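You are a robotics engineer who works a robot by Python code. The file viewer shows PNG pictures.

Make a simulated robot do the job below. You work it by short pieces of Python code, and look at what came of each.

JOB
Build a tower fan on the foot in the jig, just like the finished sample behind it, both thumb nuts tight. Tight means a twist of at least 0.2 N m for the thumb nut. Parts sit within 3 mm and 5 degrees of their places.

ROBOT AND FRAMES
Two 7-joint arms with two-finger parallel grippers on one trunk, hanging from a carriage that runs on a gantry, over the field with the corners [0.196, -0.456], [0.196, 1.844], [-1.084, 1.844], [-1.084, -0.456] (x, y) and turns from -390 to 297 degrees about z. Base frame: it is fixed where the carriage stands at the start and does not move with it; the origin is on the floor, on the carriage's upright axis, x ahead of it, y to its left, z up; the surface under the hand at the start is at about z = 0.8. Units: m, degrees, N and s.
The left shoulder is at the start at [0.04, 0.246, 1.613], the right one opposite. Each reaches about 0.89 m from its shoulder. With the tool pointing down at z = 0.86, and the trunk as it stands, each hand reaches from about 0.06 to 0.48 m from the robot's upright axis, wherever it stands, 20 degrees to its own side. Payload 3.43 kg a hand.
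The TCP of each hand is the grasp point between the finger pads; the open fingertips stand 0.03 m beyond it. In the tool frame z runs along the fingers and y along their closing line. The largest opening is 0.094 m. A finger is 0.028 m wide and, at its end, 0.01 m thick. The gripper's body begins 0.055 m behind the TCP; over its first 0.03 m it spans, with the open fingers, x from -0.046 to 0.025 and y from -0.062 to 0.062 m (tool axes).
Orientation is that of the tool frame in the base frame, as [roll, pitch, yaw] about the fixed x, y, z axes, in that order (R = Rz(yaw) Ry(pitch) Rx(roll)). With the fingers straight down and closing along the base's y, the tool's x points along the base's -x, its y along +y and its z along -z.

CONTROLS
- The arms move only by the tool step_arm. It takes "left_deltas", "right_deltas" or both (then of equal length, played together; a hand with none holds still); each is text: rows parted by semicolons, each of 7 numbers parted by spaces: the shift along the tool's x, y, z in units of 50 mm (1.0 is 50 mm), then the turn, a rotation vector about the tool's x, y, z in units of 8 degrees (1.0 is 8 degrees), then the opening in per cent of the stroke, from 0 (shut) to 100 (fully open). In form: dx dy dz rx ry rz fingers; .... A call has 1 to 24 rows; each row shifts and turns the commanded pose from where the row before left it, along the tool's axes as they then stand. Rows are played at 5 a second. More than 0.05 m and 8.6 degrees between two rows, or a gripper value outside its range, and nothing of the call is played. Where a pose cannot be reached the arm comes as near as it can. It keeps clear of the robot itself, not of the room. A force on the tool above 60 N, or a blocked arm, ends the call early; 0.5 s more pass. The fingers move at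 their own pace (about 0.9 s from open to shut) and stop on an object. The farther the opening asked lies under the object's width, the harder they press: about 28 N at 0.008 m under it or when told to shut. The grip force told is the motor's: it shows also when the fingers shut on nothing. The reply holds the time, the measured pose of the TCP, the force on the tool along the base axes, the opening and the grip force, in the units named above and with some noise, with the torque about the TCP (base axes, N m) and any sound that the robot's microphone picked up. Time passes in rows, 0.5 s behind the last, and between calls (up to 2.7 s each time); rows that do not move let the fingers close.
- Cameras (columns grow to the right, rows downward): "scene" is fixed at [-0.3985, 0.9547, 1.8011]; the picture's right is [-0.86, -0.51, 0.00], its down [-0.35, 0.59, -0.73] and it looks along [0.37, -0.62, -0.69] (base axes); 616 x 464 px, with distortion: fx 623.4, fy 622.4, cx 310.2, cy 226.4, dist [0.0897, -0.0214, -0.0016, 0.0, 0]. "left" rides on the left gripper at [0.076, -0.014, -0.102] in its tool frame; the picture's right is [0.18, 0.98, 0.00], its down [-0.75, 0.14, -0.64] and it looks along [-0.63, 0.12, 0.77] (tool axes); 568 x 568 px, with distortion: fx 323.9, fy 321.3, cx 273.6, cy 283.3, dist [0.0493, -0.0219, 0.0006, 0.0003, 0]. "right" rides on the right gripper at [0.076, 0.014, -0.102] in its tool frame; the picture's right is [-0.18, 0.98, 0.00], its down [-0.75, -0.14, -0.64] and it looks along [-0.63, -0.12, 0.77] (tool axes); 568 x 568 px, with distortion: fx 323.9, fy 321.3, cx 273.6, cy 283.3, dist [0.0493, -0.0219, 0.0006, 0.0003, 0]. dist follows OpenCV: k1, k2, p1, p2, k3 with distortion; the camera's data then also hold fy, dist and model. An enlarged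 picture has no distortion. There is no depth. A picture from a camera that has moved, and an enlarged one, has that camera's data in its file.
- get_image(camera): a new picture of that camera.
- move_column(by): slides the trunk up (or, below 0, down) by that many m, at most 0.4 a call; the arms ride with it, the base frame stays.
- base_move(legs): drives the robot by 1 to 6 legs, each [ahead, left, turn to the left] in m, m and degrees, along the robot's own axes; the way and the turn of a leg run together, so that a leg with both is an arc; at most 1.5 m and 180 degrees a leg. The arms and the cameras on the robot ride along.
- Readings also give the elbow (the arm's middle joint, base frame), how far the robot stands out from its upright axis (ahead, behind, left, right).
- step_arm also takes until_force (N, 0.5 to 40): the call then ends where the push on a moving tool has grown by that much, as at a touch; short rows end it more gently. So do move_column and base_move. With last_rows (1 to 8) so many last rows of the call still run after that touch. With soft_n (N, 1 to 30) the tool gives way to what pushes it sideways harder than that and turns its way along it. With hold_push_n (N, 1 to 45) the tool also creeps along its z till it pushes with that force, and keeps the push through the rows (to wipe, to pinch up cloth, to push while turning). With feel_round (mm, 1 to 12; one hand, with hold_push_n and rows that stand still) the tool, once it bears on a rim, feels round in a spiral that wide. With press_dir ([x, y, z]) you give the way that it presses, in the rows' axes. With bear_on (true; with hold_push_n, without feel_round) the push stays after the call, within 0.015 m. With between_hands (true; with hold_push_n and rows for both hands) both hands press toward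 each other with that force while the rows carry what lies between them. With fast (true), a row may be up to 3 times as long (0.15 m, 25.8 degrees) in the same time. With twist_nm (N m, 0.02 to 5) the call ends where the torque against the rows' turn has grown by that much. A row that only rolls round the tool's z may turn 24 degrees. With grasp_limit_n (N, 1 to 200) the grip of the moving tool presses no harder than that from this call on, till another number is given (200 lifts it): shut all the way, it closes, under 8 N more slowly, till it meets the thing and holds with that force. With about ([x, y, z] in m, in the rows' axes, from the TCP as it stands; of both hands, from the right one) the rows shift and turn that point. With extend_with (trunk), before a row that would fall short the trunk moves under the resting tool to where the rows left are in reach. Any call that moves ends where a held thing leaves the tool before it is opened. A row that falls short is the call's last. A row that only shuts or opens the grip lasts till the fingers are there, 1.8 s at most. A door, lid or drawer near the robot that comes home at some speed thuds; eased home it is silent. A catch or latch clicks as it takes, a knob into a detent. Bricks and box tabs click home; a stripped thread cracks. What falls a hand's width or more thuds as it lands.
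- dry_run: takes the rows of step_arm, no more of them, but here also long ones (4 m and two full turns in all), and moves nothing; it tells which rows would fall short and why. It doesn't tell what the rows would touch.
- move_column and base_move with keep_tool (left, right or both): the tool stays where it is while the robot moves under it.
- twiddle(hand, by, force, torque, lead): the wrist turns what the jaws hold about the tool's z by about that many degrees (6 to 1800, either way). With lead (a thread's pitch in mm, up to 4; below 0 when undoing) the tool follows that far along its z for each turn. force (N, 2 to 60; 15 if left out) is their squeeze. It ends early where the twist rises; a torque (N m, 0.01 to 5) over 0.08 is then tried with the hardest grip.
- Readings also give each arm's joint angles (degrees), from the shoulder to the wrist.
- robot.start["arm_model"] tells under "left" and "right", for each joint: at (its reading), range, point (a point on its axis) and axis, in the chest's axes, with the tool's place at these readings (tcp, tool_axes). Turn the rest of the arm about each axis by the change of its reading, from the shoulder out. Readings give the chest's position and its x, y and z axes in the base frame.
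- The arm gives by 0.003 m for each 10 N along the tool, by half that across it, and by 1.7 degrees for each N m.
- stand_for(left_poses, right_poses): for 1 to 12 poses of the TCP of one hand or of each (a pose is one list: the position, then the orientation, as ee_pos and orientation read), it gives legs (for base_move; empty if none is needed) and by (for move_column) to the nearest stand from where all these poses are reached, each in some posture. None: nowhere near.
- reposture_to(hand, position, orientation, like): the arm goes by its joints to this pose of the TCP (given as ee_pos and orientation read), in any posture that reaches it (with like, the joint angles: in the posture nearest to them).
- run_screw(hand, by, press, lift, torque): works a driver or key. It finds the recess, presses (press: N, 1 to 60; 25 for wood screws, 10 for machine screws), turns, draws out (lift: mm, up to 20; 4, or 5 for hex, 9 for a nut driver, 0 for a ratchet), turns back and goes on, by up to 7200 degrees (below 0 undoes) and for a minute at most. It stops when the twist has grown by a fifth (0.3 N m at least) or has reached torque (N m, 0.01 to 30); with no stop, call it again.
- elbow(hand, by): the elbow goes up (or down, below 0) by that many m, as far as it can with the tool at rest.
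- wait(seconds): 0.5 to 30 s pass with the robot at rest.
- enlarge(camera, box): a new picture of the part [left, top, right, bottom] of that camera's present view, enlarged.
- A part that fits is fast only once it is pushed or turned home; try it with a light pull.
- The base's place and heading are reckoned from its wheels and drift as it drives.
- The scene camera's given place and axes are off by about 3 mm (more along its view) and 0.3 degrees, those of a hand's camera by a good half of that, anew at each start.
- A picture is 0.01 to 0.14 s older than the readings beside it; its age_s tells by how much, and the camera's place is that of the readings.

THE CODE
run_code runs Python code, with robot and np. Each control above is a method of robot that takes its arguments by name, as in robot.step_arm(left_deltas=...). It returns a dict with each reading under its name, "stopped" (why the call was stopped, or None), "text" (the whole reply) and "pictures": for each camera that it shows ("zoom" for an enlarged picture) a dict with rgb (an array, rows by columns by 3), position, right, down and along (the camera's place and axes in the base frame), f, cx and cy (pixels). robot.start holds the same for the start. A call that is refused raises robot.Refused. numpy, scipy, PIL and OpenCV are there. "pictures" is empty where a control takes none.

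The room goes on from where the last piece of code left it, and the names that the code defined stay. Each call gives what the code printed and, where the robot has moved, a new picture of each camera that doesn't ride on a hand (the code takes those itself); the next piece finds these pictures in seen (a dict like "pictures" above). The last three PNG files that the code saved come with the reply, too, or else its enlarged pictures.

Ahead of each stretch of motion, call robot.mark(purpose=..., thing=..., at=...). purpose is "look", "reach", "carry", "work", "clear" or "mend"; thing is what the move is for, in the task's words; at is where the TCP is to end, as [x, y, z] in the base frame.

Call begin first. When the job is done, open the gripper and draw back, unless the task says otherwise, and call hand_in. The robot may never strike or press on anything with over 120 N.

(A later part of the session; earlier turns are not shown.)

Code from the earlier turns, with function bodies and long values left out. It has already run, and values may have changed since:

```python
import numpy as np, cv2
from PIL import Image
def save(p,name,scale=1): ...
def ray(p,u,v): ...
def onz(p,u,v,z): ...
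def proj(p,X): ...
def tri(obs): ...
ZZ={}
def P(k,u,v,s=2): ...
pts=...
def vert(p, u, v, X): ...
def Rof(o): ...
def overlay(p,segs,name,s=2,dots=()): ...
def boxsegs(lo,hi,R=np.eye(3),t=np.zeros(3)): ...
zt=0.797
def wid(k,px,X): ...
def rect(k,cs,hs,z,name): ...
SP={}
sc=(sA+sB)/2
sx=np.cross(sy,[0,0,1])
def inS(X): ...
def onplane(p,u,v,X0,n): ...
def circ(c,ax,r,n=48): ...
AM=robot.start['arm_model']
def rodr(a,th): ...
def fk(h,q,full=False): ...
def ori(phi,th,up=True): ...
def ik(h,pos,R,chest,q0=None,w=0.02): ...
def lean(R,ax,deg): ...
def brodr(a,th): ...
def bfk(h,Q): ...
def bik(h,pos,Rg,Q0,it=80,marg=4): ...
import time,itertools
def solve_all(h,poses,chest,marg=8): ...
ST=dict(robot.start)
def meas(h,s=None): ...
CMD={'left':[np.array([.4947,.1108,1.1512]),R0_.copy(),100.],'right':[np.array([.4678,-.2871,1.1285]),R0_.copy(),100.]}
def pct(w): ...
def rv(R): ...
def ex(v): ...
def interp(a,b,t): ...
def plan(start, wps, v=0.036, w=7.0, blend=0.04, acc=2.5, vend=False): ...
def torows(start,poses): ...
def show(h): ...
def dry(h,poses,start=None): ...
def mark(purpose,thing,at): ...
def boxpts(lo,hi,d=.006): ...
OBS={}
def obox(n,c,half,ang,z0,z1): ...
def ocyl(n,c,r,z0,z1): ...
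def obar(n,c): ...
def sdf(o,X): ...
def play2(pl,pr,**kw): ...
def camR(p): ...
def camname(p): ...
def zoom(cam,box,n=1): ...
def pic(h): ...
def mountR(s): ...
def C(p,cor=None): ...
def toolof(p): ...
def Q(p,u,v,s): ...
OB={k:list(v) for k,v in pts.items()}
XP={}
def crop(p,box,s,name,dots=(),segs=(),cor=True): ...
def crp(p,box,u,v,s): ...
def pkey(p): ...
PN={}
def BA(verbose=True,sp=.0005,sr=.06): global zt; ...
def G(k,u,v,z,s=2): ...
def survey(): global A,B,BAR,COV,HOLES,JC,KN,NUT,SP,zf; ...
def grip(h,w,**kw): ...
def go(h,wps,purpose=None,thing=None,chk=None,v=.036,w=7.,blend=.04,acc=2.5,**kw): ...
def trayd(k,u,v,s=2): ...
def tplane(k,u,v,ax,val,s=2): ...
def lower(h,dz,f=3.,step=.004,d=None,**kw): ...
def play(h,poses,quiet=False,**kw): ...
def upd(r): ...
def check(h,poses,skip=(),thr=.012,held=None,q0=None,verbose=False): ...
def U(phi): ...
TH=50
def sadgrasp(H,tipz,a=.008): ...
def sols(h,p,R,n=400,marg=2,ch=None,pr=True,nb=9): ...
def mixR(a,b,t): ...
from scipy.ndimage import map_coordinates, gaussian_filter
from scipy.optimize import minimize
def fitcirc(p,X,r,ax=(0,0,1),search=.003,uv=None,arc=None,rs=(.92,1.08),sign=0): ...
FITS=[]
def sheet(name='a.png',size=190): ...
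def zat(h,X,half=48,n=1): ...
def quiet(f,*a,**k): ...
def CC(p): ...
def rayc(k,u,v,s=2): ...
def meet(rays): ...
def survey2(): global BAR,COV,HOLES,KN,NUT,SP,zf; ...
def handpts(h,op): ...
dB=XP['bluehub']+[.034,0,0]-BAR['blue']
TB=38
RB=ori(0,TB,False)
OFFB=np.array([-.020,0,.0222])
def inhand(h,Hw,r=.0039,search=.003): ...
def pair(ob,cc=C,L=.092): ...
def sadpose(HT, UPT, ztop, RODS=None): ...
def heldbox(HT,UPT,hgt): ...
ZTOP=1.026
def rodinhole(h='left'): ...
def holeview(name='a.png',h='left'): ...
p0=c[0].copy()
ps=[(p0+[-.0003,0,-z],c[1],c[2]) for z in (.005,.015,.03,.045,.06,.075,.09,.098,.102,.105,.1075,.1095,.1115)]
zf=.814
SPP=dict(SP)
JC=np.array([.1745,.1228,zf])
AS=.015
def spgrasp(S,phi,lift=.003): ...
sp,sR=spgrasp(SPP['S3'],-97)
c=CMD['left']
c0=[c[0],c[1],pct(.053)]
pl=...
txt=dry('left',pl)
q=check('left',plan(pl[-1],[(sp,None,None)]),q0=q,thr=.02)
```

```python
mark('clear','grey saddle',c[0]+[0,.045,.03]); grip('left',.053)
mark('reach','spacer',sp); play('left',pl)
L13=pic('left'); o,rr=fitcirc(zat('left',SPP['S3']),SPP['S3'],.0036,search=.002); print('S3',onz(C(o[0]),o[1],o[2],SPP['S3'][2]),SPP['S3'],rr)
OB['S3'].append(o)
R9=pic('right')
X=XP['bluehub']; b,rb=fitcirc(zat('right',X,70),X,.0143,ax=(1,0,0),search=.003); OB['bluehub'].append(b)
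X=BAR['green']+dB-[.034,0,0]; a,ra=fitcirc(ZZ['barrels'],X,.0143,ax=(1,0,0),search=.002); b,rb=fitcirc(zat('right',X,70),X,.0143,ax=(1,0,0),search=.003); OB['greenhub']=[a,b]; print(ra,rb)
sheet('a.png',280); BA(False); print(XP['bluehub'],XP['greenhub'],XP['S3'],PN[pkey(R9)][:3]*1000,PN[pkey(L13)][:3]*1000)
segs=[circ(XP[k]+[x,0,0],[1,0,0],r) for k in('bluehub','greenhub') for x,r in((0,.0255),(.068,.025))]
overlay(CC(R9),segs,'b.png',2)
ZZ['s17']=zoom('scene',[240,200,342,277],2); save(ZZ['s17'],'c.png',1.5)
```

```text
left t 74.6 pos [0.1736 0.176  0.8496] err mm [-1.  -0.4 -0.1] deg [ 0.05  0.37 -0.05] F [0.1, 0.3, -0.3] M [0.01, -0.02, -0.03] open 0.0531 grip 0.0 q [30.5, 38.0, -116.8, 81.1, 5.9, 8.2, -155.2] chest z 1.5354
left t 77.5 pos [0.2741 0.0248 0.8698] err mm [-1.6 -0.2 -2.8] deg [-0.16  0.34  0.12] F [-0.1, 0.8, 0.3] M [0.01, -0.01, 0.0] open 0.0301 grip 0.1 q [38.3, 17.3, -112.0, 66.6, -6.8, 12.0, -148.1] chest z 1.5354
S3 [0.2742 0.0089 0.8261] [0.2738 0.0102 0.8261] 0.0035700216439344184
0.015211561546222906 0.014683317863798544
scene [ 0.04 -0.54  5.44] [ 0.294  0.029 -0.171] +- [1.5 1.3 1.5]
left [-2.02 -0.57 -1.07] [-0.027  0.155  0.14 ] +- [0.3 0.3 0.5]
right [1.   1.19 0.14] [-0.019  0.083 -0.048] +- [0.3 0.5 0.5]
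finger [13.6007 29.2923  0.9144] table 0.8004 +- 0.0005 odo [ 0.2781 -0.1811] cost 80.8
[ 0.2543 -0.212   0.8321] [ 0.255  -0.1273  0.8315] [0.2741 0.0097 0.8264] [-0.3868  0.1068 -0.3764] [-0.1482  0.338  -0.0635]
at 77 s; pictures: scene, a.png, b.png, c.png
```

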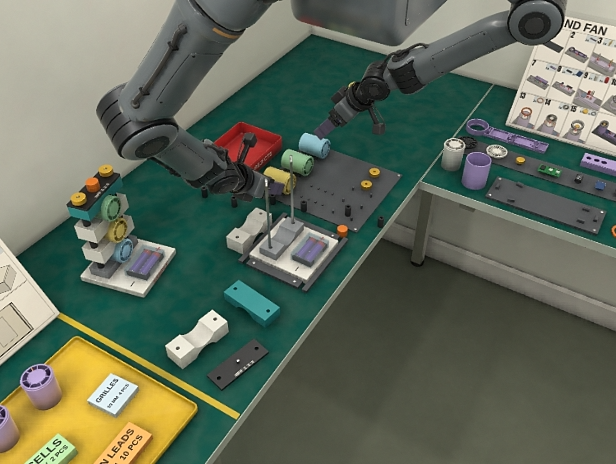

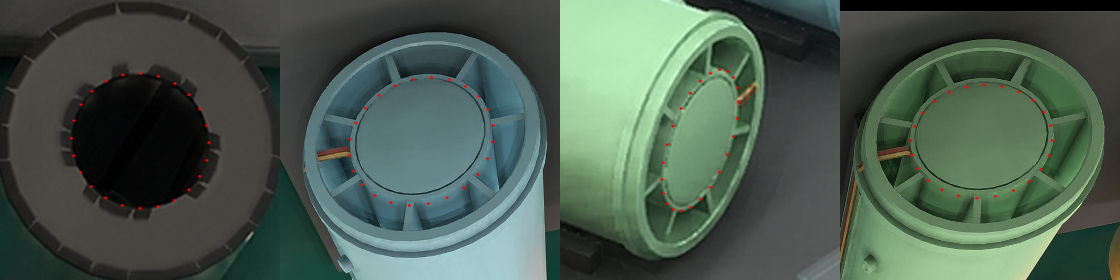

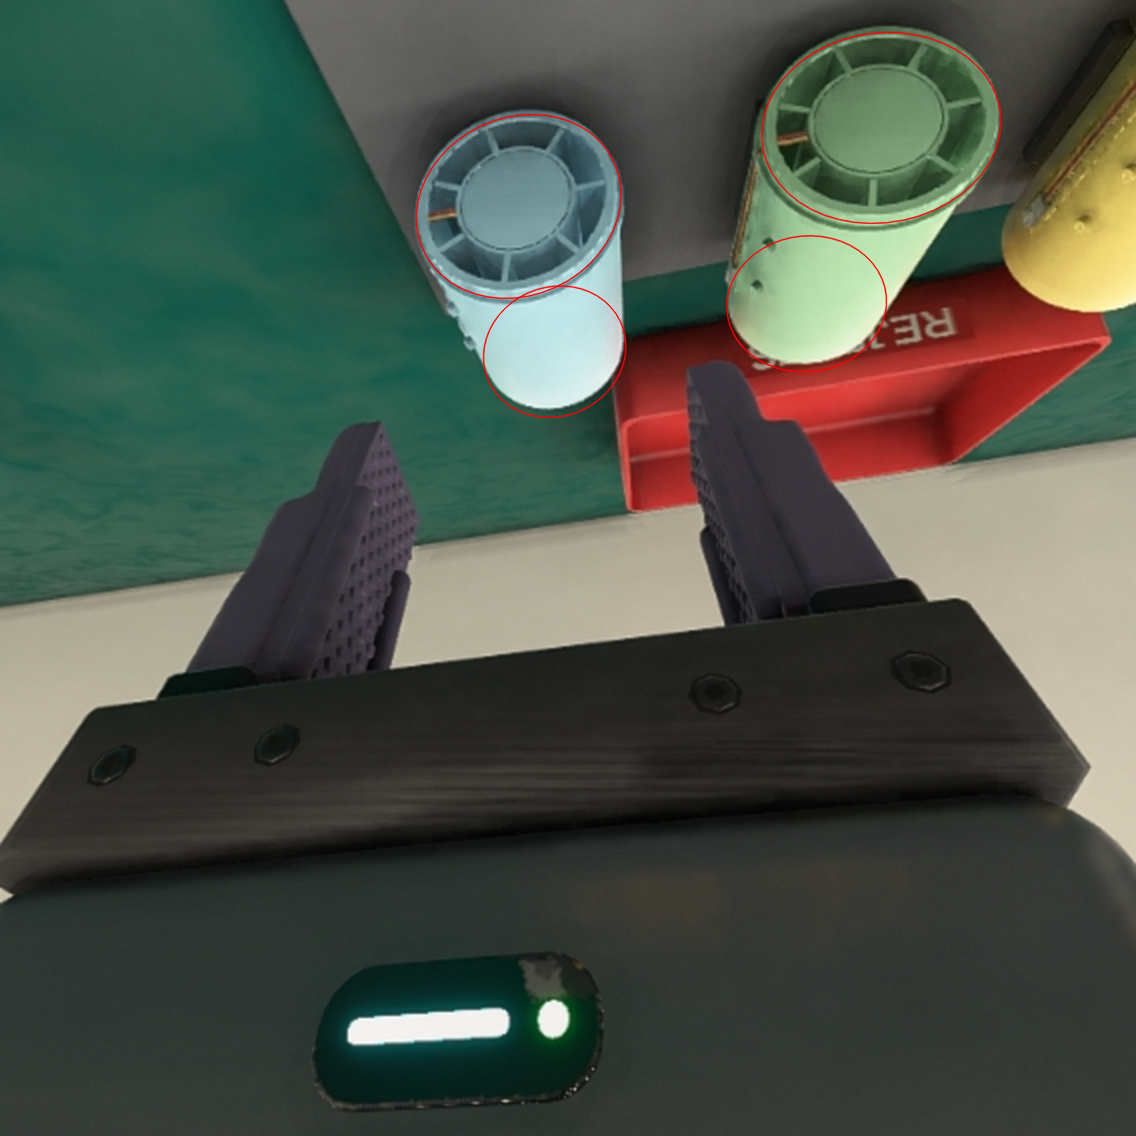

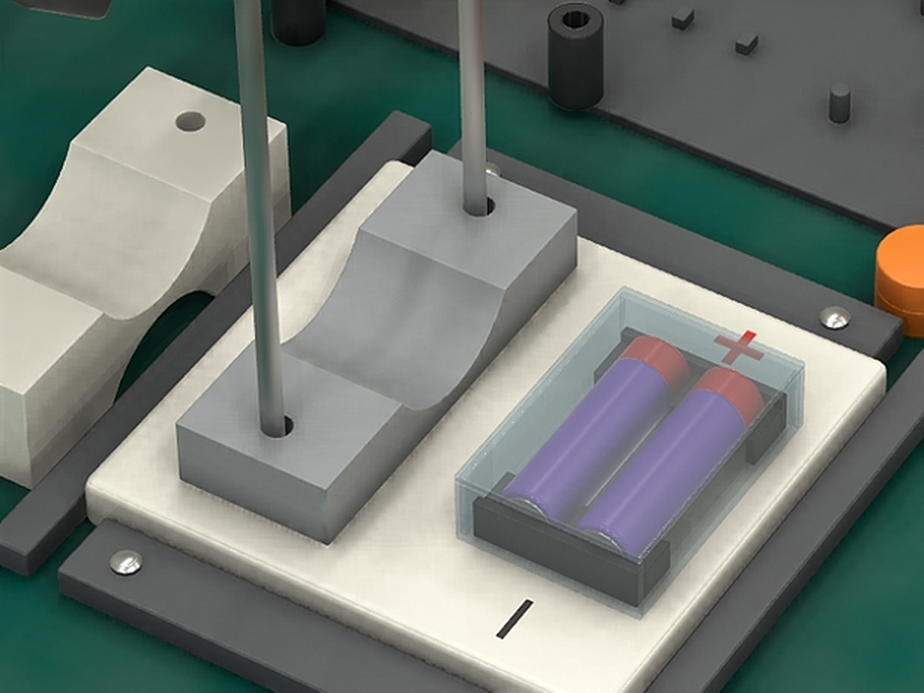

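```python
def fitring(p,X,r=.0132,ax=(1,0,0),search=.003,uv=None):
    q=C(p); X=np.array(X,float)
    if uv is not None:
        o,d=ray(q,*uv); X=o+d*((X-o)@d)
    c=proj(q,X)[0]; E=proj(q,circ(X,ax,r,90))[:-1]-c; T=np.roll(E,-1,0)-np.roll(E,1,0); N=np.c_[T[:,1],-T[:,0]]; N/=np.linalg.norm(N,axis=1)[:,None]
    rp=np.linalg.norm(E,axis=1).max(); sp=search/r*rp; im=gaussian_filter(p['rgb'].astype(float).mean(2),.8); h=max(1.8,rp/28)
    def sc(x):
        Pp=c+x[:2]+E*x[2]; f=lambda Z: map_coordinates(im,[Z[:,1],Z[:,0]],order=1,mode='nearest'); m=f(Pp)
        return np.clip(np.minimum(f(Pp+N*h),f(Pp-N*h))-m,-3,25).mean()
    g=np.arange(-sp,sp+.01,max(1,rp/45)); x=max((np.array([a,b,s]) for a in g for b in g for s in(.97,1,1.03)),key=sc)
    x=minimize(lambda x:-sc(x),x,method='Nelder-Mead',options=dict(initial_simplex=x+np.r_[np.zeros((1,3)),np.diag([.7,.7,.7/rp])],xatol=.01,fatol=1e-3)).x
    FITS.append((p,c+x[:2],c+x[:2]+E*x[2],rp)); return (p,*(c+x[:2])),r*x[2]
for k in ('bluehub','greenhub'):
    X=XP[k]-[0,0,.001]; l=[fitring(o[0],X) for o in OB[k]]; OB[k]=[x[0] for x in l]; print([round(x[1]*1000,2) for x in l])
sh_=[fitring(ZZ[k],sc+[0,0,z],ax=sx,uv=P(k,*q)[1:],search=.002) for k,q,z in(('sbot',(601,337),.033),('sbot',(532,95),.093),('stop',(696,613),.154))]
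sheet('a.png',190); BA(False); print(XP['bluehub'],XP['greenhub'])
sA=G('stop',593,131,XP['rodtop'][2]); sB=G('stop',271,469,XP['rodtop'][2]); sc=(sA+sB)/2; sy=(sB-sA)/np.linalg.norm(sB-sA); sx=np.cross(sy,[0,0,1]); Rs=np.stack([sx,sy,[0,0,1]],1); sc[2]=.814
print(XP['rodtop'],np.linalg.norm(sA-sB))
for o,r_ in sh_: print(inS(onplane(C(o[0]),o[1],o[2],sc,sy)).round(1),round(r_*1000,2))
for k in pts: print(k,inS(XP[k]).round(1),end='; ')
segs=[circ(XP[k]+[x,0,0],[1,0,0],r) for k in('bluehub','greenhub') for x,r in((0,.0245),(.066,.0245))]
overlay(C(ZZ['barrels']),segs,'b.png',2)
```

```text
[np.float64(13.58), np.float64(13.67), np.float64(13.73)]
[np.float64(13.71), np.float64(13.82)]
scene [-0.12 -1.11  5.82] [ 0.258  0.035 -0.138] +- [1.5 1.3 1.5]
left [-1.99 -0.7  -0.82] [-0.047  0.138  0.156] +- [0.3 0.3 0.5]
right [1.15 1.31 0.32] [ 0.031  0.042 -0.067] +- [0.3 0.5 0.5]
finger [13.569  29.3407  0.873 ] table 0.8001 +- 0.0005 odo [ 0.0624 -0.2735] cost 73.7
[ 0.2547 -0.2122  0.8311] [ 0.255  -0.1273  0.8308]
[0.4636 0.3084 1.0264] 0.09205504361692801
[-33.8  -0.   34.4] 13.86
[-34.1  -0.   95.2] 13.21
[-33.8  -0.  153.9] 13.85
plus [-72.5 -54.7   1.8]; rodtop [ -0.  -46.  212.4]; platetop [-22.  -58.  197.1]; tealtop [-21.8 -57.6 191.3]; tealbot [-21.7 -58.  167.8]; w2top [-21.5 -58.3 141.4]; w2bot [-21.9 -58.  108.2]; w1top [-21.6 -58.3  81.4]; w1bot [-21.7 -58.2  48.3]; gtop [-21.9 -58.4  21.8]; gbot [-21.6 -58.2   1.4]; covtop [-48.3 -38.9  23.5];
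at 77 s; pictures: a.png, b.png
```

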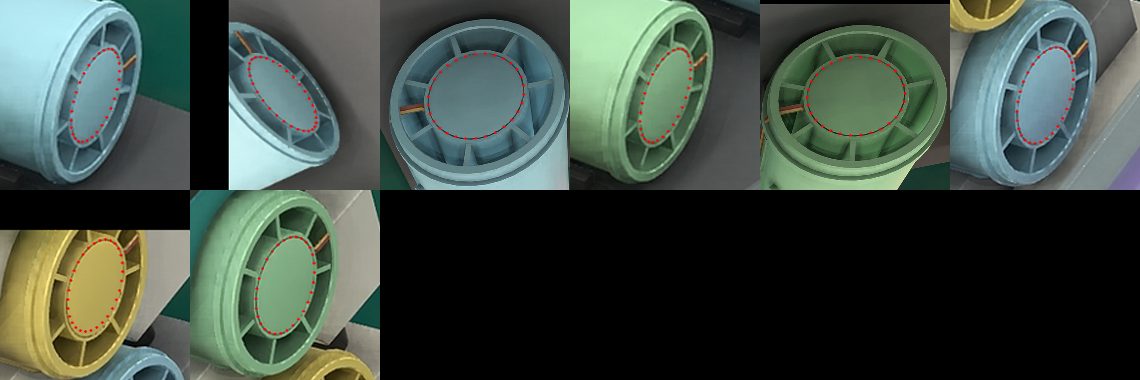

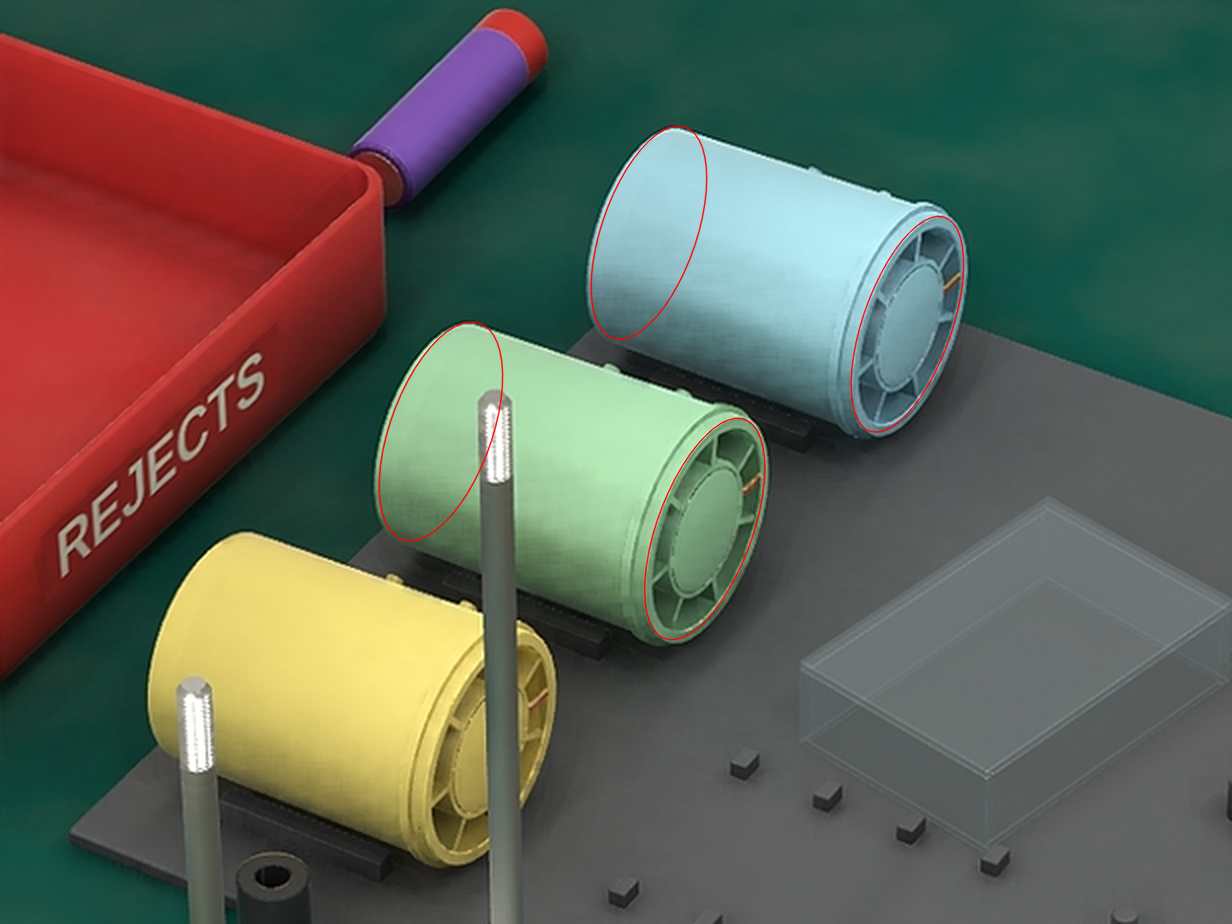

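```python
def trackoff(h,p): return toolof(p)[0]+PN.get(pkey(p),np.zeros(6))[:3]-CMD[h][0]
off=trackoff('right',R9); print(off*1000)
bc=XP['bluehub']+[.0338,0,0]; bp=bc+OFFB-off*.7
go('right',[(bp+[-.008,0,.03],RB,None),(bp,RB,pct(.062))],'reach','blue fan barrel',v=.025,acc=2,quiet=True)
grip('right',.041); del OBS['blue']
R10=pic('right'); save(R10,'a.png',1.6)
t,R=toolof(R10); o,r_=fitring(zat('right',XP['bluehub'],80),XP['bluehub']); sheet('b.png',400); print(r_,onplane(C(o[0]),o[1],o[2],XP['bluehub'],np.array([1,0,0.])))
HUBT=R.T@(onplane(C(o[0]),o[1],o[2],XP['bluehub'],np.array([1,0,0.]))-t); print('hub in tool',HUBT*1000,RB.T@(-OFFB-[.0338,0,0])*1000)
barpts=np.vstack([circ([x,0,0],[1,0,0],.026,24) for x in np.linspace(-.034,.034,9)]); barT=(barpts-OFFB)@RB
seat=JC+[0,0,.033]; pp=seat+OFFB
pr=plan(CMD['right'],[(bp+[-.01,0,.07],None,None,.04),([.09,-.06,.93],None,None,.07),([.085,pp[1],.925],None,None,.04),(pp+[-.03,0,.04],None,None,.02),(pp+[0,0,.02],None,None)])
q=check('right',pr,held=barT,thr=.02); txt=dry('right',pr); print(txt)
q=check('right',[(pp,RB,pct(.056))],thr=.02,q0=q)
```

```text
[ 1.6285 -1.3395  1.5633]
right t 79.8 pos [ 0.2682 -0.2108  0.8548] err mm [0.8 0.4 2.5] deg [ 0.16 -0.1   0.12] F [-0.6, -0.7, 0.5] M [-0.01, 0.02, -0.01] open 0.0499 grip 24.2 q [-33.9, 12.3, -5.9, 88.3, 1.8, -16.0, 13.0] chest z 1.5354
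0.013700296372485604 [ 0.2547 -0.2125  0.8308]
hub in tool [25.343   0.0868  9.0092] [24.5422  0.      8.9977]
check right 18 rows; ik err 0.0 margin 2 j 2 dq 7 q end [-44. -21. -28.  78.  31.   3. -16.] ; near: held-T0 7@17, fing-rodR 8@17, fing-rodL 9@17, held-mat 11@0, held-table 11@0, tip-rodR 12@17, held-batIn 12@16, tip-rodL 12@17, held-rodR 17@17, held-rodL 17@17
every row is in reach
check right 1 rows; ik err 0.0 margin 1 j 2 dq 5 q end [-41. -22. -26.  73.  30.   5. -14.] ; near: tip-T0 3@0, fing-rodR 3@0, fing-rodL 4@0, tip-rodR 4@0, tip-rodL 5@0
at 80 s; pictures: scene, a.png, b.png
```

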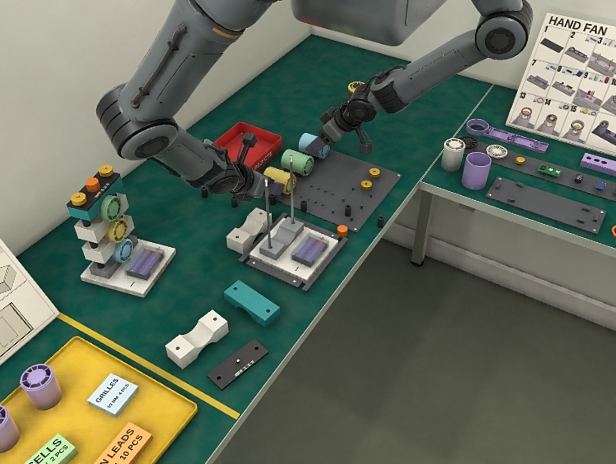

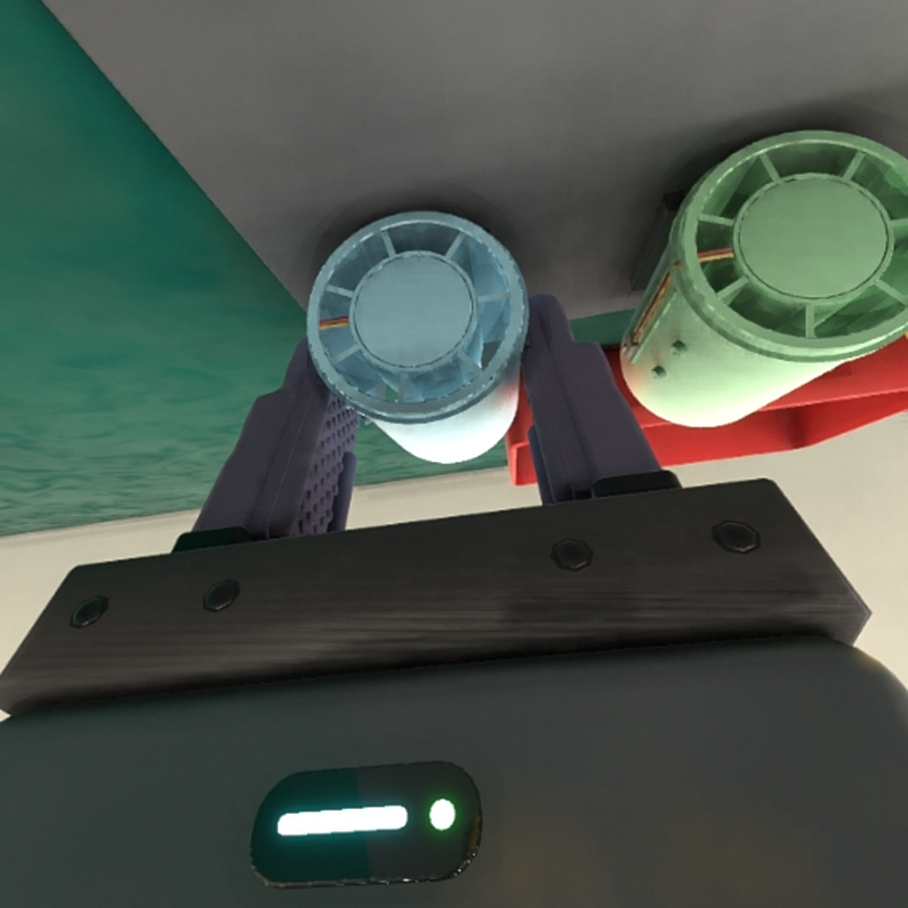

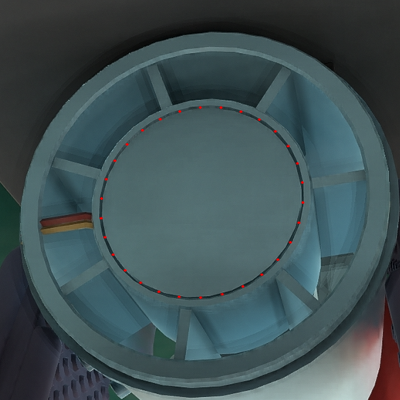

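```python
mark('carry','blue fan barrel',pp); play('right',pr)
def barrelcheck(seat,name='a.png'):
    p=pic('right'); t,R=toolof(p); Xh=R@HUBT+t
    zh=zat('right',Xh,80); o,r_=fitring(zh,Xh,search=.002)
    Z=zat('scene',Xh+[.02,0,-.01],51,2); os_,rs=fitring(Z,Xh,search=.004); X,res=tri([(C(zh),o[1],o[2]),(C(Z),os_[1],os_[2])])
    print('hub by pose',(Xh-seat)*1000,'triangulated',(X-seat)*1000,np.array(res)*1000,r_,rs)
    overlay(C(Z),[circ(Xh,[1,0,0],.0137),circ(Xh+[.0665,0,0],[1,0,0],.0248)],name,2); sheet('c.png',300); save(p,'b.png',1.4); return Xh,X
Xh,X=barrelcheck(seat)
```

```text
right t 84.5 pos [0.1552 0.121  0.8899] err mm [ 0.7 -1.8  0.7] deg [ 0.16 -0.1   0.12] F [-0.8, -0.4, -0.3] M [-0.01, 0.04, -0.01] open 0.0499 grip 24.5 q [-30.7, -6.4, -53.9, 74.6, 52.4, -12.2, 6.3] chest z 1.5357
hub by pose [-33.8424  -1.7037  20.2625] triangulated [-31.9035  -1.7039  18.821 ] [0.4575 0.4575] 0.013675299803030115 0.012523852099164035
at 85 s; pictures: scene, a.png, c.png, b.png
```

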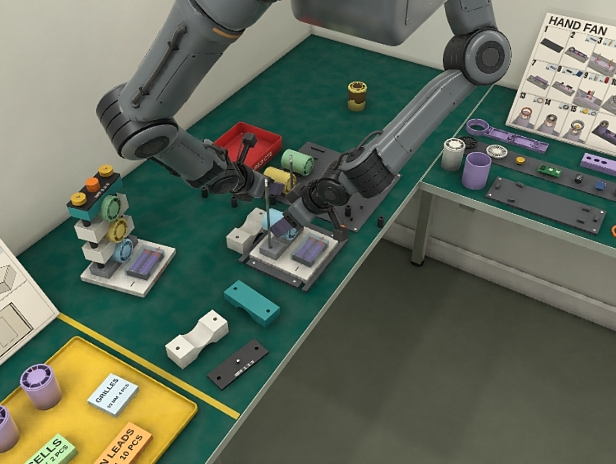

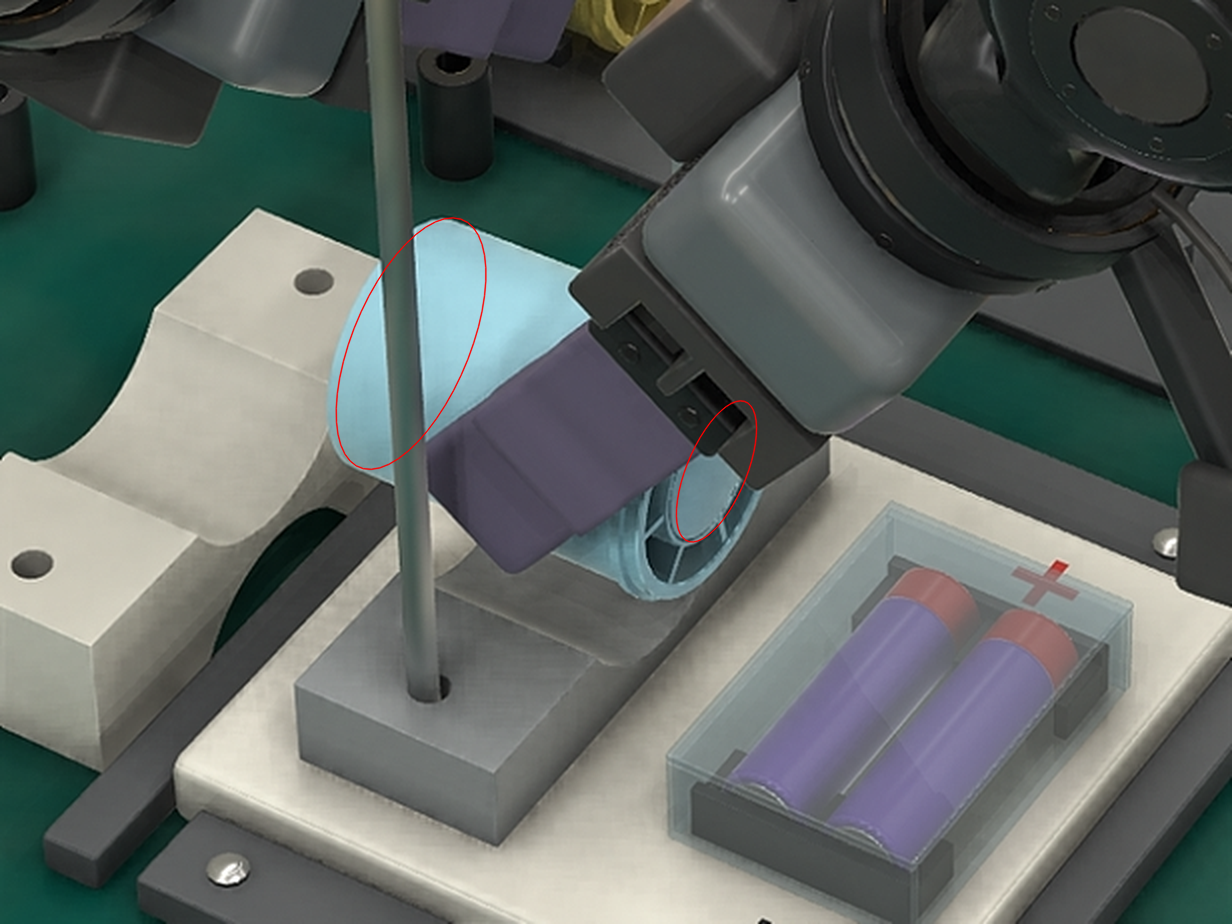

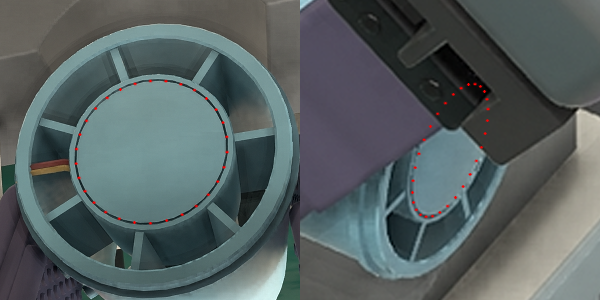

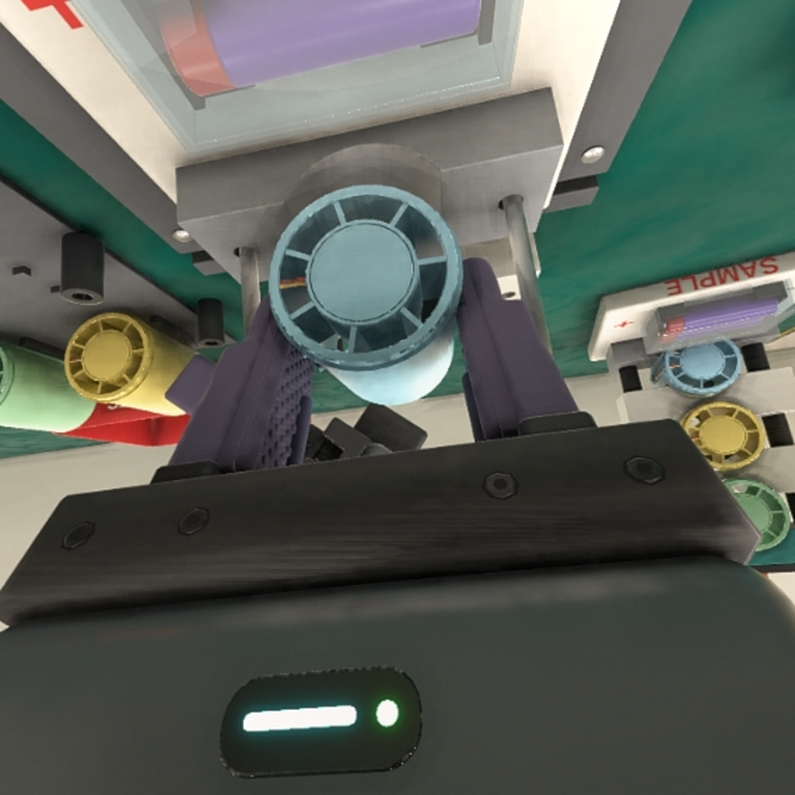

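```python
R11=pic('right'); za=zoom('right',[130,130,226,226],2); zb_=zoom('right',[325,85,445,205],2)
segs=[circ([.1745,y,z],[0,0,1],.003) for y in(.0768,.1688) for z in(.834,.845,.856)]
overlay(C(za),segs,'t1.png',1); overlay(C(zb_),segs,'t2.png',1)
im=np.hstack([np.array(Image.open('t1.png')),np.array(Image.open('t2.png'))]); import os; os.remove('t1.png'); os.remove('t2.png'); Image.fromarray(im).save('a.png')
```

```text
at 85 s; pictures: a.png
```

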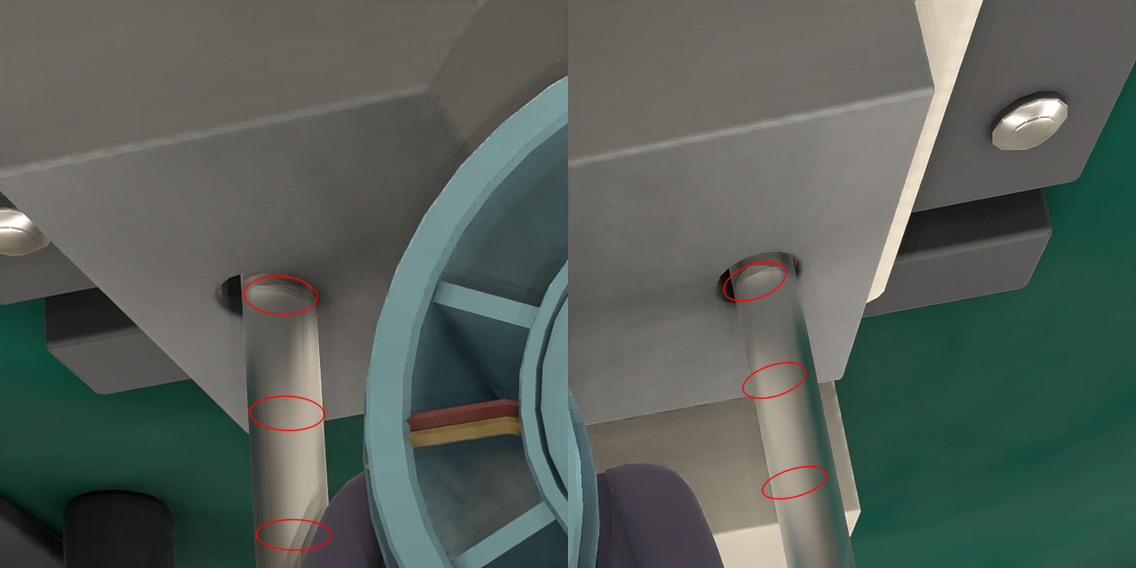

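```python
c=CMD['right']; p0=c[0].copy()
ps=[(p0+[-.0013,.0015,-z],c[1],c[2]) for z in (.004,.008,.012,.015,.0175,.0195,.021,.0225)]
r=play('right',ps,until_force=3); print((p0-CMD['right'][0])*1000)
Xh,X=barrelcheck(seat)
```

```text
>> stopped in row 8 (right hand): the force on the tool changed by as much as was asked; the commanded pose now lies on the row's line, as far along as the tool got
right t 86.6 pos [0.1535 0.1234 0.8723] err mm [ 0.3 -0.9 -0. ] deg [ 0.08 -0.1   0.06] F [-0.8, -0.3, 1.0] M [-0.02, -0.03, -0.03] open 0.0499 grip 24.4 q [-27.7, -6.6, -55.7, 68.9, 52.8, -12.1, 11.2] chest z 1.5351
[ 1.3   -1.5   16.875]
hub by pose [-34.2531   0.2693   1.3906] triangulated [-29.4711   0.6192  -2.752 ] [1.7199 1.7199] 0.013714958383572453 0.012690628779118585
at 87 s; pictures: scene, a.png, c.png, b.png
```

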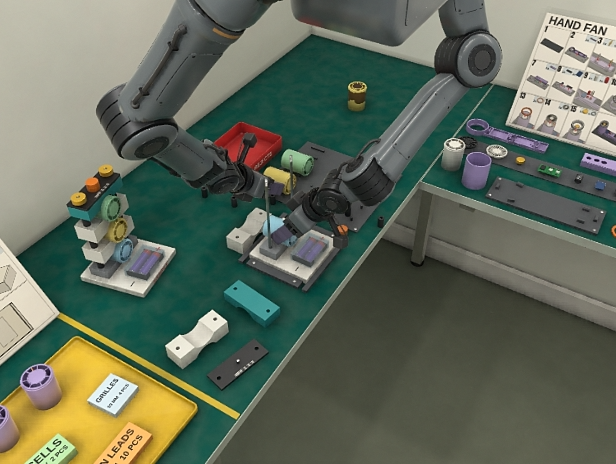

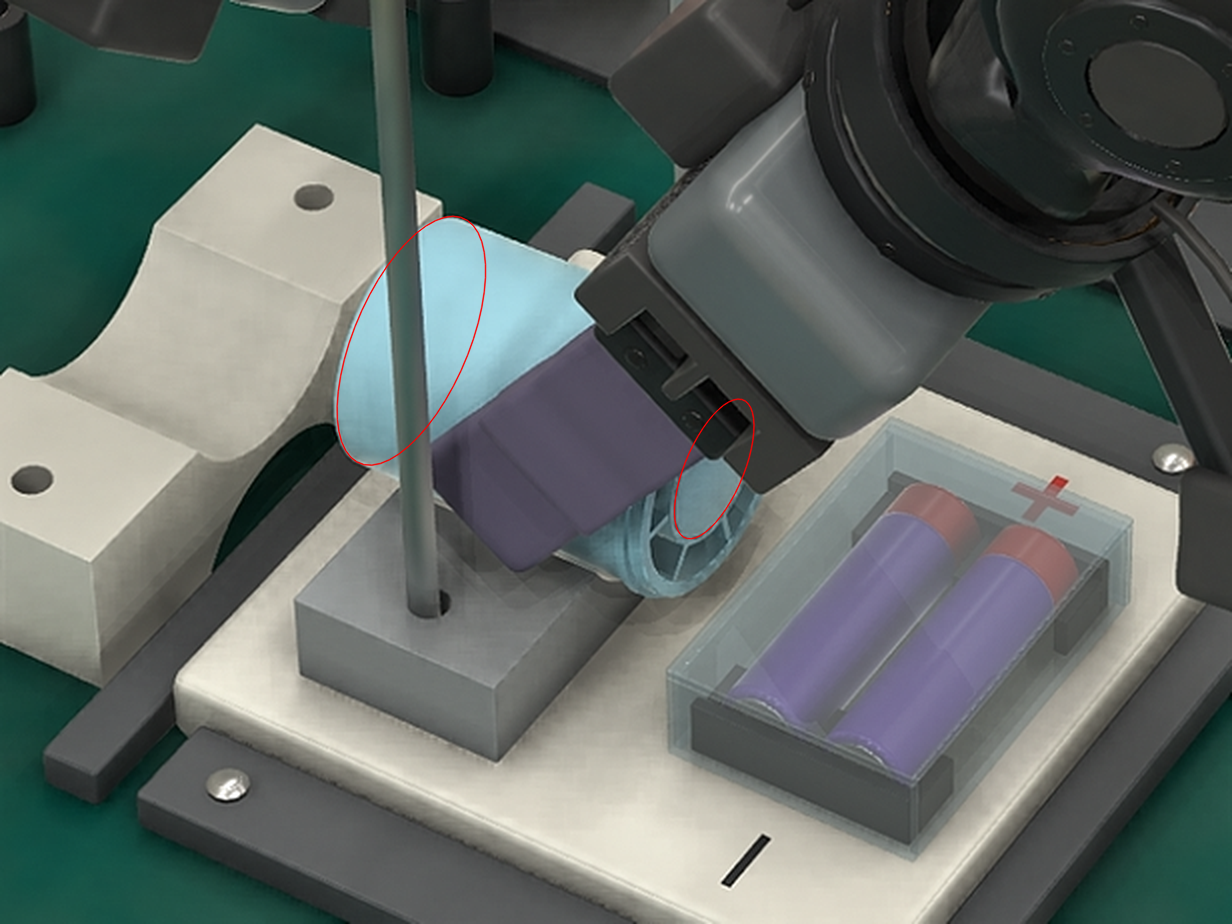

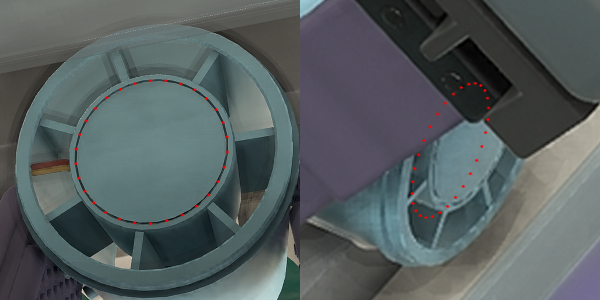

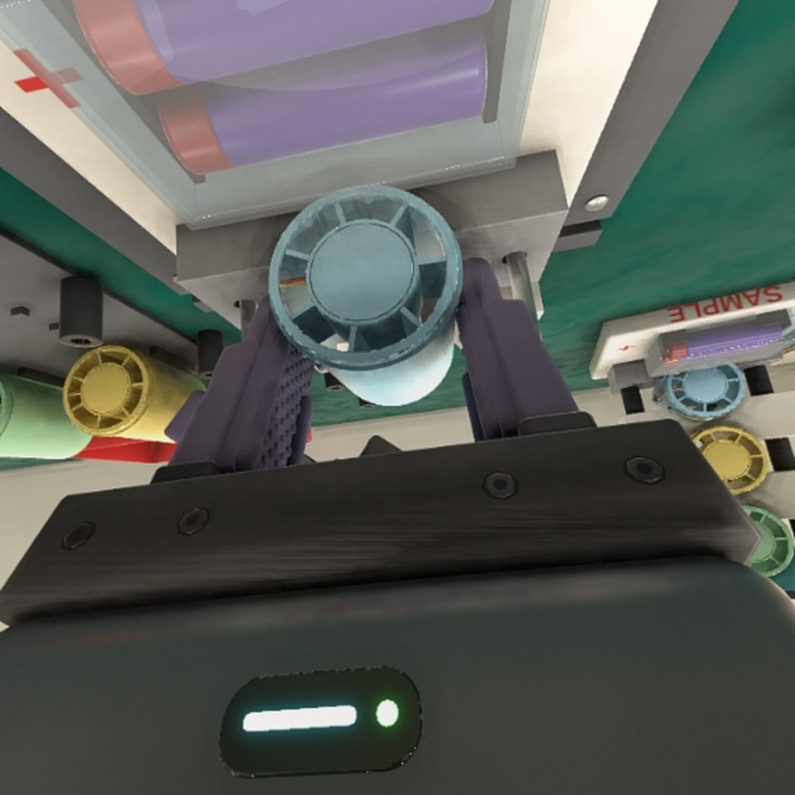

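```python
obar('B0',seat)
survey2(); zf=.814; JC=np.array([.1745,.1228,zf]); ocyl('rodR',[.1744,.077],.003,zf,ZTOP); ocyl('rodL',[.1744,.169],.003,zf,ZTOP)
SPP['S4']=SP['S4']; print(SPP['S4'])
sp4,sR4=spgrasp(SPP['S4'],90,.005); topR=np.array([.174,.077-AS,ZTOP+.045+.035])
for nm,p,R in [('S4',sp4,sR4),('top',topR,ori(90,TH)),('top75',topR,ori(70,TH)),('bot',topR*[1,1,0]+[0,0,.869],ori(90,TH)),('S5',*spgrasp(SPP['S5'],90)),('S6',*spgrasp(SPP['S6'],90))]:
    print(nm); sols('right',p,R,nb=5)
```

```text
[ 0.1953 -0.0066  0.8266]
S4
   [-13.  18. -18.  65. -57.  -9. 145.] m 27.0 elbow [-0.   -0.26  1.21]
   [  33.   34. -124.   73.   14.   15. -149.] m 23.0 elbow [ 0.19 -0.33  1.28]
   [-15.   5.   5.  61. -67. -26. 130.] m 17.0 elbow [-0.01 -0.2   1.2 ]
   [ -7.  28. -40.  68. -44.   3. 159.] m 13.0 elbow [ 0.03 -0.31  1.23]
   [-13.  -7.  29.  58. -73. -46. 115.] m 11.0 elbow [-0.01 -0.14  1.2 ]
top
   [   2.   50.  -60.  131.  -35.  -24. -156.] m 13.0 elbow [ 0.07 -0.41  1.3 ]
   [  21.   54.  -82.  131.  -23.  -23. -152.] m 13.0 elbow [ 0.13 -0.42  1.33]
   [  40.   54. -105.  132.  -12.  -22. -148.] m 12.0 elbow [ 0.18 -0.42  1.36]
   [  63.   45. -133.  132.    6.  -22. -142.] m 12.0 elbow [ 0.26 -0.39  1.4 ]
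   [ -16.   39.  -35.  130.  -52.  -28. -162.] m 10.0 elbow [-0.01 -0.36  1.26]
top75
   [  52.   44. -136.  134.   32.  -35. -151.] m 10.0 elbow [ 0.23 -0.38  1.36]
   [  34.   52. -114.  134.   19.  -34. -156.] m 10.0 elbow [ 0.16 -0.42  1.34]
   [  15.   54.  -92.  134.    8.  -33. -160.] m 10.0 elbow [ 0.1  -0.42  1.32]
   [  -5.   52.  -69.  134.   -3.  -33. -165.] m 7.0 elbow [ 0.03 -0.42  1.31]
   [-48. -17.   6. 131. -78. -45. 167.] m 5.0 elbow [-0.18 -0.07  1.29]
bot
   [-21.   7. -13.  76. -56. -23. 143.] m 28.0 elbow [-0.05 -0.2   1.21]
   [  35.   29. -124.   83.   12.    2. -149.] m 23.0 elbow [ 0.2  -0.31  1.27]
   [-23.  -8.   9.  74. -65. -39. 127.] m 15.0 elbow [-0.06 -0.12  1.21]
   [-14.  21. -36.  79. -43. -10. 158.] m 14.0 elbow [-0.01 -0.27  1.22]
   [  21.   34.  -99.   83.   -4.    3. -163.] m 9.0 elbow [ 0.14 -0.33  1.25]
S5
   [-26.  23. -16.  72. -55.  -3. 140.] m 29.0 elbow [-0.07 -0.29  1.24]
   [-20.  34. -38.  75. -39.   7. 154.] m 18.0 elbow [-0.04 -0.34  1.25]
   [  26.   39. -129.   77.   23.   13. -155.] m 17.0 elbow [ 0.15 -0.36  1.28]
   [-27.   9.   6.  67. -68. -19. 126.] m 16.0 elbow [-0.08 -0.22  1.22]
   [-24.  -5.  30.  63. -78. -40. 113.] m 6.0 elbow [-0.07 -0.16  1.21]
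S6
   [-34.  26. -21.  73. -48.   3. 137.] m 32.0 elbow [-0.11 -0.3   1.26]
   [-27.  37. -44.  76. -30.  12. 152.] m 20.0 elbow [-0.07 -0.35  1.27]
   [-36.  11.   4.  68. -64. -13. 121.] m 20.0 elbow [-0.13 -0.23  1.25]
   [  19.   38. -132.   76.   31.   12. -158.] m 14.0 elbow [ 0.11 -0.36  1.26]
   [-33.  -2.  27.  64. -75. -32. 108.] m 9.0 elbow [-0.12 -0.17  1.24]
at 87 s; pictures: none, as the robot has not moved
```

```python
RBU=ori(0,TB)
c=CMD['right']; c0=[c[0],c[1],pct(.056)]; back=c[0]+[-.045,0,.045]
pre4=sp4+[0,0,.04]
best=[]
for l1,l2,x1,x2 in itertools.product((0,15,30),(20,35,50),(.03,.08),(.08,.14)):
    wps=[(back,None,None,.03),([x1,0,.96],lean(ori(-140,0),[0,1,0],-20),pct(.04),.05),([x2*.7,-.07,.97],lean(ori(-60,0),[1,0,0],l1),pct(.035),.05),([x2,-.08,.95],lean(ori(15,0),[1,0,0],l2),pct(.03),.05),(pre4+[-.01,-.015,.025],sR4,pct(.03),.02),(pre4,sR4,pct(.03))]
    pr=plan(c0,wps,w=8.3); q=np.array(ST['right_joint angles'],float)[None]; ch=np.array(ST['chest position']); em=0; mm=99; lo,hi=np.array(AM['right']['range']).T; dq=0
    for p,R,_ in pr:
        qo=q; q,e=bik('right',(p-ch)[None],R[None],q,6,1); em=max(em,e[0]); mm=min(mm,np.minimum(q-lo,hi-q).min()); dq=max(dq,np.abs(q-qo).max())
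    best.append((em>1,-mm,dq,len(pr),(l1,l2,x1,x2),q[0].round(0),pr))
best.sort(key=lambda b:b[:3])
for b in best[:6]: print(b[:6])
pr=best[0][6]; q=check('right',pr,thr=.02); print(dry('right',pr))
```

```text
(np.False_, np.float64(-1.589117877185629), np.float64(8.876195936493247), 39, (30, 20, 0.03, 0.08), array([  15.,   44.,  -86.,   84.,  -14.,   10., -170.]))
(np.False_, np.float64(-1.3593452778862343), np.float64(9.771008799558643), 39, (30, 20, 0.03, 0.14), array([  15.,   44.,  -86.,   84.,  -14.,   10., -171.]))
(np.False_, np.float64(-1.0919102702644068), np.float64(8.418617597333402), 38, (30, 50, 0.03, 0.08), array([  15.,   44.,  -85.,   84.,  -15.,   10., -171.]))
(np.False_, np.float64(-1.0), np.float64(8.189696815881856), 40, (0, 50, 0.03, 0.08), array([  14.,   44.,  -85.,   84.,  -15.,   10., -171.]))
(np.False_, np.float64(-1.0), np.float64(8.40619041620034), 38, (30, 35, 0.03, 0.08), array([  14.,   44.,  -85.,   84.,  -15.,   10., -171.]))
(np.False_, np.float64(-1.0), np.float64(8.499556230638682), 40, (0, 50, 0.08, 0.08), array([  14.,   44.,  -85.,   84.,  -15.,   10., -171.]))
check right 39 rows; ik err 0.0 margin 2 j 7 dq 9 q end [  15.   44.  -86.   84.  -14.   10. -170.] ; near: tip-B0 0@0, tip-rodL 3@0, tip-rodR 6@0, fing-B0 6@0, fing-rodL 10@0, fing-rodR 10@0, tip-T0 11@0, tip-S4 20@38
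every row is in reach
at 87 s; pictures: scene
```

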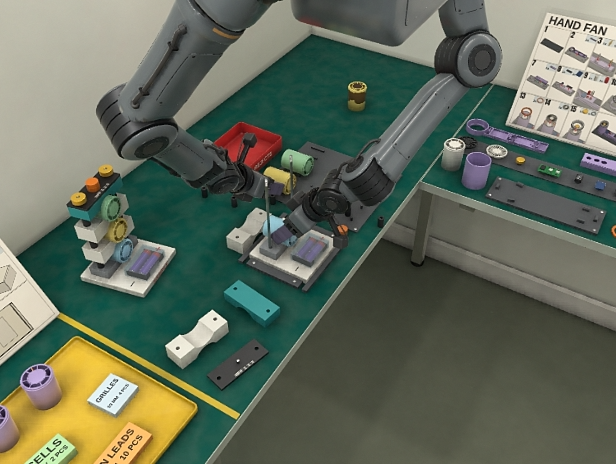

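```python
p2=plan(pr[-1],[(sp4,None,None)]); q=check('right',p2,q0=q,thr=.012,skip=['S4'])
p3=plan(p2[-1],[(sp4+[0,0,.05],None,None),(topR+[0,-.03,.0],ori(90,TH),None),(topR,None,None)]); q=check('right',p3,q0=q,thr=.012,skip=['S4'])
p4=plan(p3[-1],[(topR*[1,1,0]+[0,0,.869],None,None)]); q=check('right',p4,q0=q,thr=.012,skip=['S4'])
yb=np.array([.289,-.0425,.831])+OFFB
p5=plan(p4[-1],[(p4[-1][0]+[0,-.05,.04],None,None),(yb+[-.02,-.02,.08],RBU,pct(.064)),(yb,None,None)]); q=check('right',p5,q0=q,thr=.012,skip=['S4','S3'])
for lev in (1,2):
    pp=JC+[0,0,.033+.06*lev]+OFFB
    p6=plan(p5[-1],[(yb+[-.01,0,.07],None,pct(.05)),([.1,-.03,pp[2]+.03],None,None),([.09,pp[1],pp[2]+.04],None,None),(pp+[0,0,.02],None,None),(pp,None,None)]); q2=check('right',p6,q0=q,thr=.012,skip=['S4','S3','yellow'])
```

```text
check right 4 rows; ik err 0.0 margin 1 j 7 dq 4 q end [  16.   38.  -89.   73.  -12.   15. -171.] ; near: tip-table 5@3, tip-mat 5@3
check right 11 rows; ik err 0.0 margin 1 j 7 dq 9 q end [  23.   54.  -84.  131.  -22.  -23. -152.] ; near: 
check right 10 rows; ik err 0.0 margin 3 j 7 dq 7 q end [  15.   34.  -89.   83.  -10.    2. -169.] ; near: tip-T0 5@9, tip-B0 5@9, tip-rodR 12@3, fing-rodR 12@4
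check right 19 rows; ik err 0.0 margin 3 j 7 dq 8 q end [  -8.   24.  -68.   82.   43.  -34. -141.] ; near: tip-yellow 4@18, fing-yellow 7@18, tip-T0 9@0, tip-rodR 12@0
check right 15 rows; ik err 0.0 margin 1 j 7 dq 7 q end [ -17.    3.  -81.   80.   72.  -33. -165.] ; near: fing-rodR 5@14, fing-rodL 5@14, tip-rodR 7@14, tip-rodL 8@14
check right 16 rows; ik err 33.9 margin 1 j 5 dq 9 q end [ -12.    6.  -89.   91.   83.  -39. -171.] ; near: fing-rodR 5@15, fing-rodL 5@15, tip-rodR 7@15, tip-rodL 8@15
at 87 s; pictures: none, as the robot has not moved
```

```python
sv=list(ST['chest position'])
for dx,dz in ((0,.07),(-.08,0),(-.06,.05)):
    ST['chest position']=[sv[0]+dx,sv[1],sv[2]+dz]; q1=bik('right',(yb-ST['chest position'])[None],RBU[None],q[None],50,1); print(dx,dz,q1); check('right',p6,q0=q1[0][0],thr=.0,skip=['S4','S3','yellow'])
ST['chest position']=sv
wps=[(back,None,None,.03),([.03,0,.96],lean(ori(-140,0),[0,1,0],-20),pct(.04),.05),([.056,-.07,.97],lean(ori(-60,0),[1,0,0],30),pct(.035),.05),([.1,-.08,.95],lean(ori(15,0),[1,0,0],35),pct(.03),.05),(sp4+[-.005,-.012,.055],sR4,pct(.03))]
pr=plan(c0,wps,w=8.3); check('right',pr,thr=.01); txt=dry('right',pr); print(txt)
if 'every row' in txt:
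    mark('clear','blue fan barrel',back); grip('right',.056)
    mark('reach','spacer',sp4); play('right',pr)
    R12=pic('right'); save(R12,'a.png',1.6)
    Z=zat('scene',seat,51,2); o,r_=fitring(Z,seat-[.034,0,0]); print('hub',(onplane(C(Z),o[1],o[2],seat,np.array([0,1.,0]))-seat)*1000,r_); FITS.clear(); save(Z,'b.png',1.6)
```

```text
0 0.07 (array([[  -5.1463,   15.0755,  -67.4987,   60.2408,   37.4846,  -23.2399, -133.3119]]), array([0.]))
check right 16 rows; ik err 0.0 margin 2 j 7 dq 9 q end [ -19.    2.  -77.   78.   69.  -30. -164.] ; near: 
-0.08 0 (array([[  -1.0197,   21.2047,  -63.4441,   76.9504,   32.6553,  -35.8202, -138.1793]]), array([0.]))
check right 16 rows; ik err 32.6 margin 1 j 5 dq 12 q end [   0.    5.  -90.   90.   83.  -52. -171.] ; near: 
-0.06 0.05 (array([[  -0.6676,   16.1922,  -64.8782,   63.5037,   32.3078,  -27.69  , -133.9496]]), array([0.]))
check right 16 rows; ik err 3.9 margin 1 j 5 dq 9 q end [  -6.    5.  -85.   82.   72.  -44. -162.] ; near: 
check right 38 rows; ik err 0.0 margin 1 j 7 dq 8 q end [  14.   47.  -84.   88.  -15.    9. -171.] ; near: tip-B0 0@0, tip-rodL 3@0, tip-rodR 6@0, fing-B0 6@0, fing-rodL 10@0, fing-rodR 10@0
every row is in reach
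right t 87.4 pos [0.1535 0.1233 0.8722] err mm [ 0.3 -1.  -0.1] deg [ 0.08 -0.1   0.06] F [-0.2, 0.6, -0.4] M [0.02, 0.0, 0.04] open 0.0558 grip 0.0 q [-27.7, -6.6, -55.7, 68.8, 52.8, -12.0, 11.2] chest z 1.5352
right t 95.9 pos [ 0.1916 -0.035   0.8909] err mm [ 1.3 -1.4  0.8] deg [-0.1   0.19  0.13] F [-0.6, 0.1, 0.6] M [-0.03, 0.02, 0.01] open 0.0304 grip 0.0 q [13.5, 46.9, -83.0, 88.2, -16.0, 9.2, -171.3] chest z 1.5357
hub [-31.809   -0.       2.1152] 0.013659732157082877
at 96 s; pictures: scene, a.png, b.png
```

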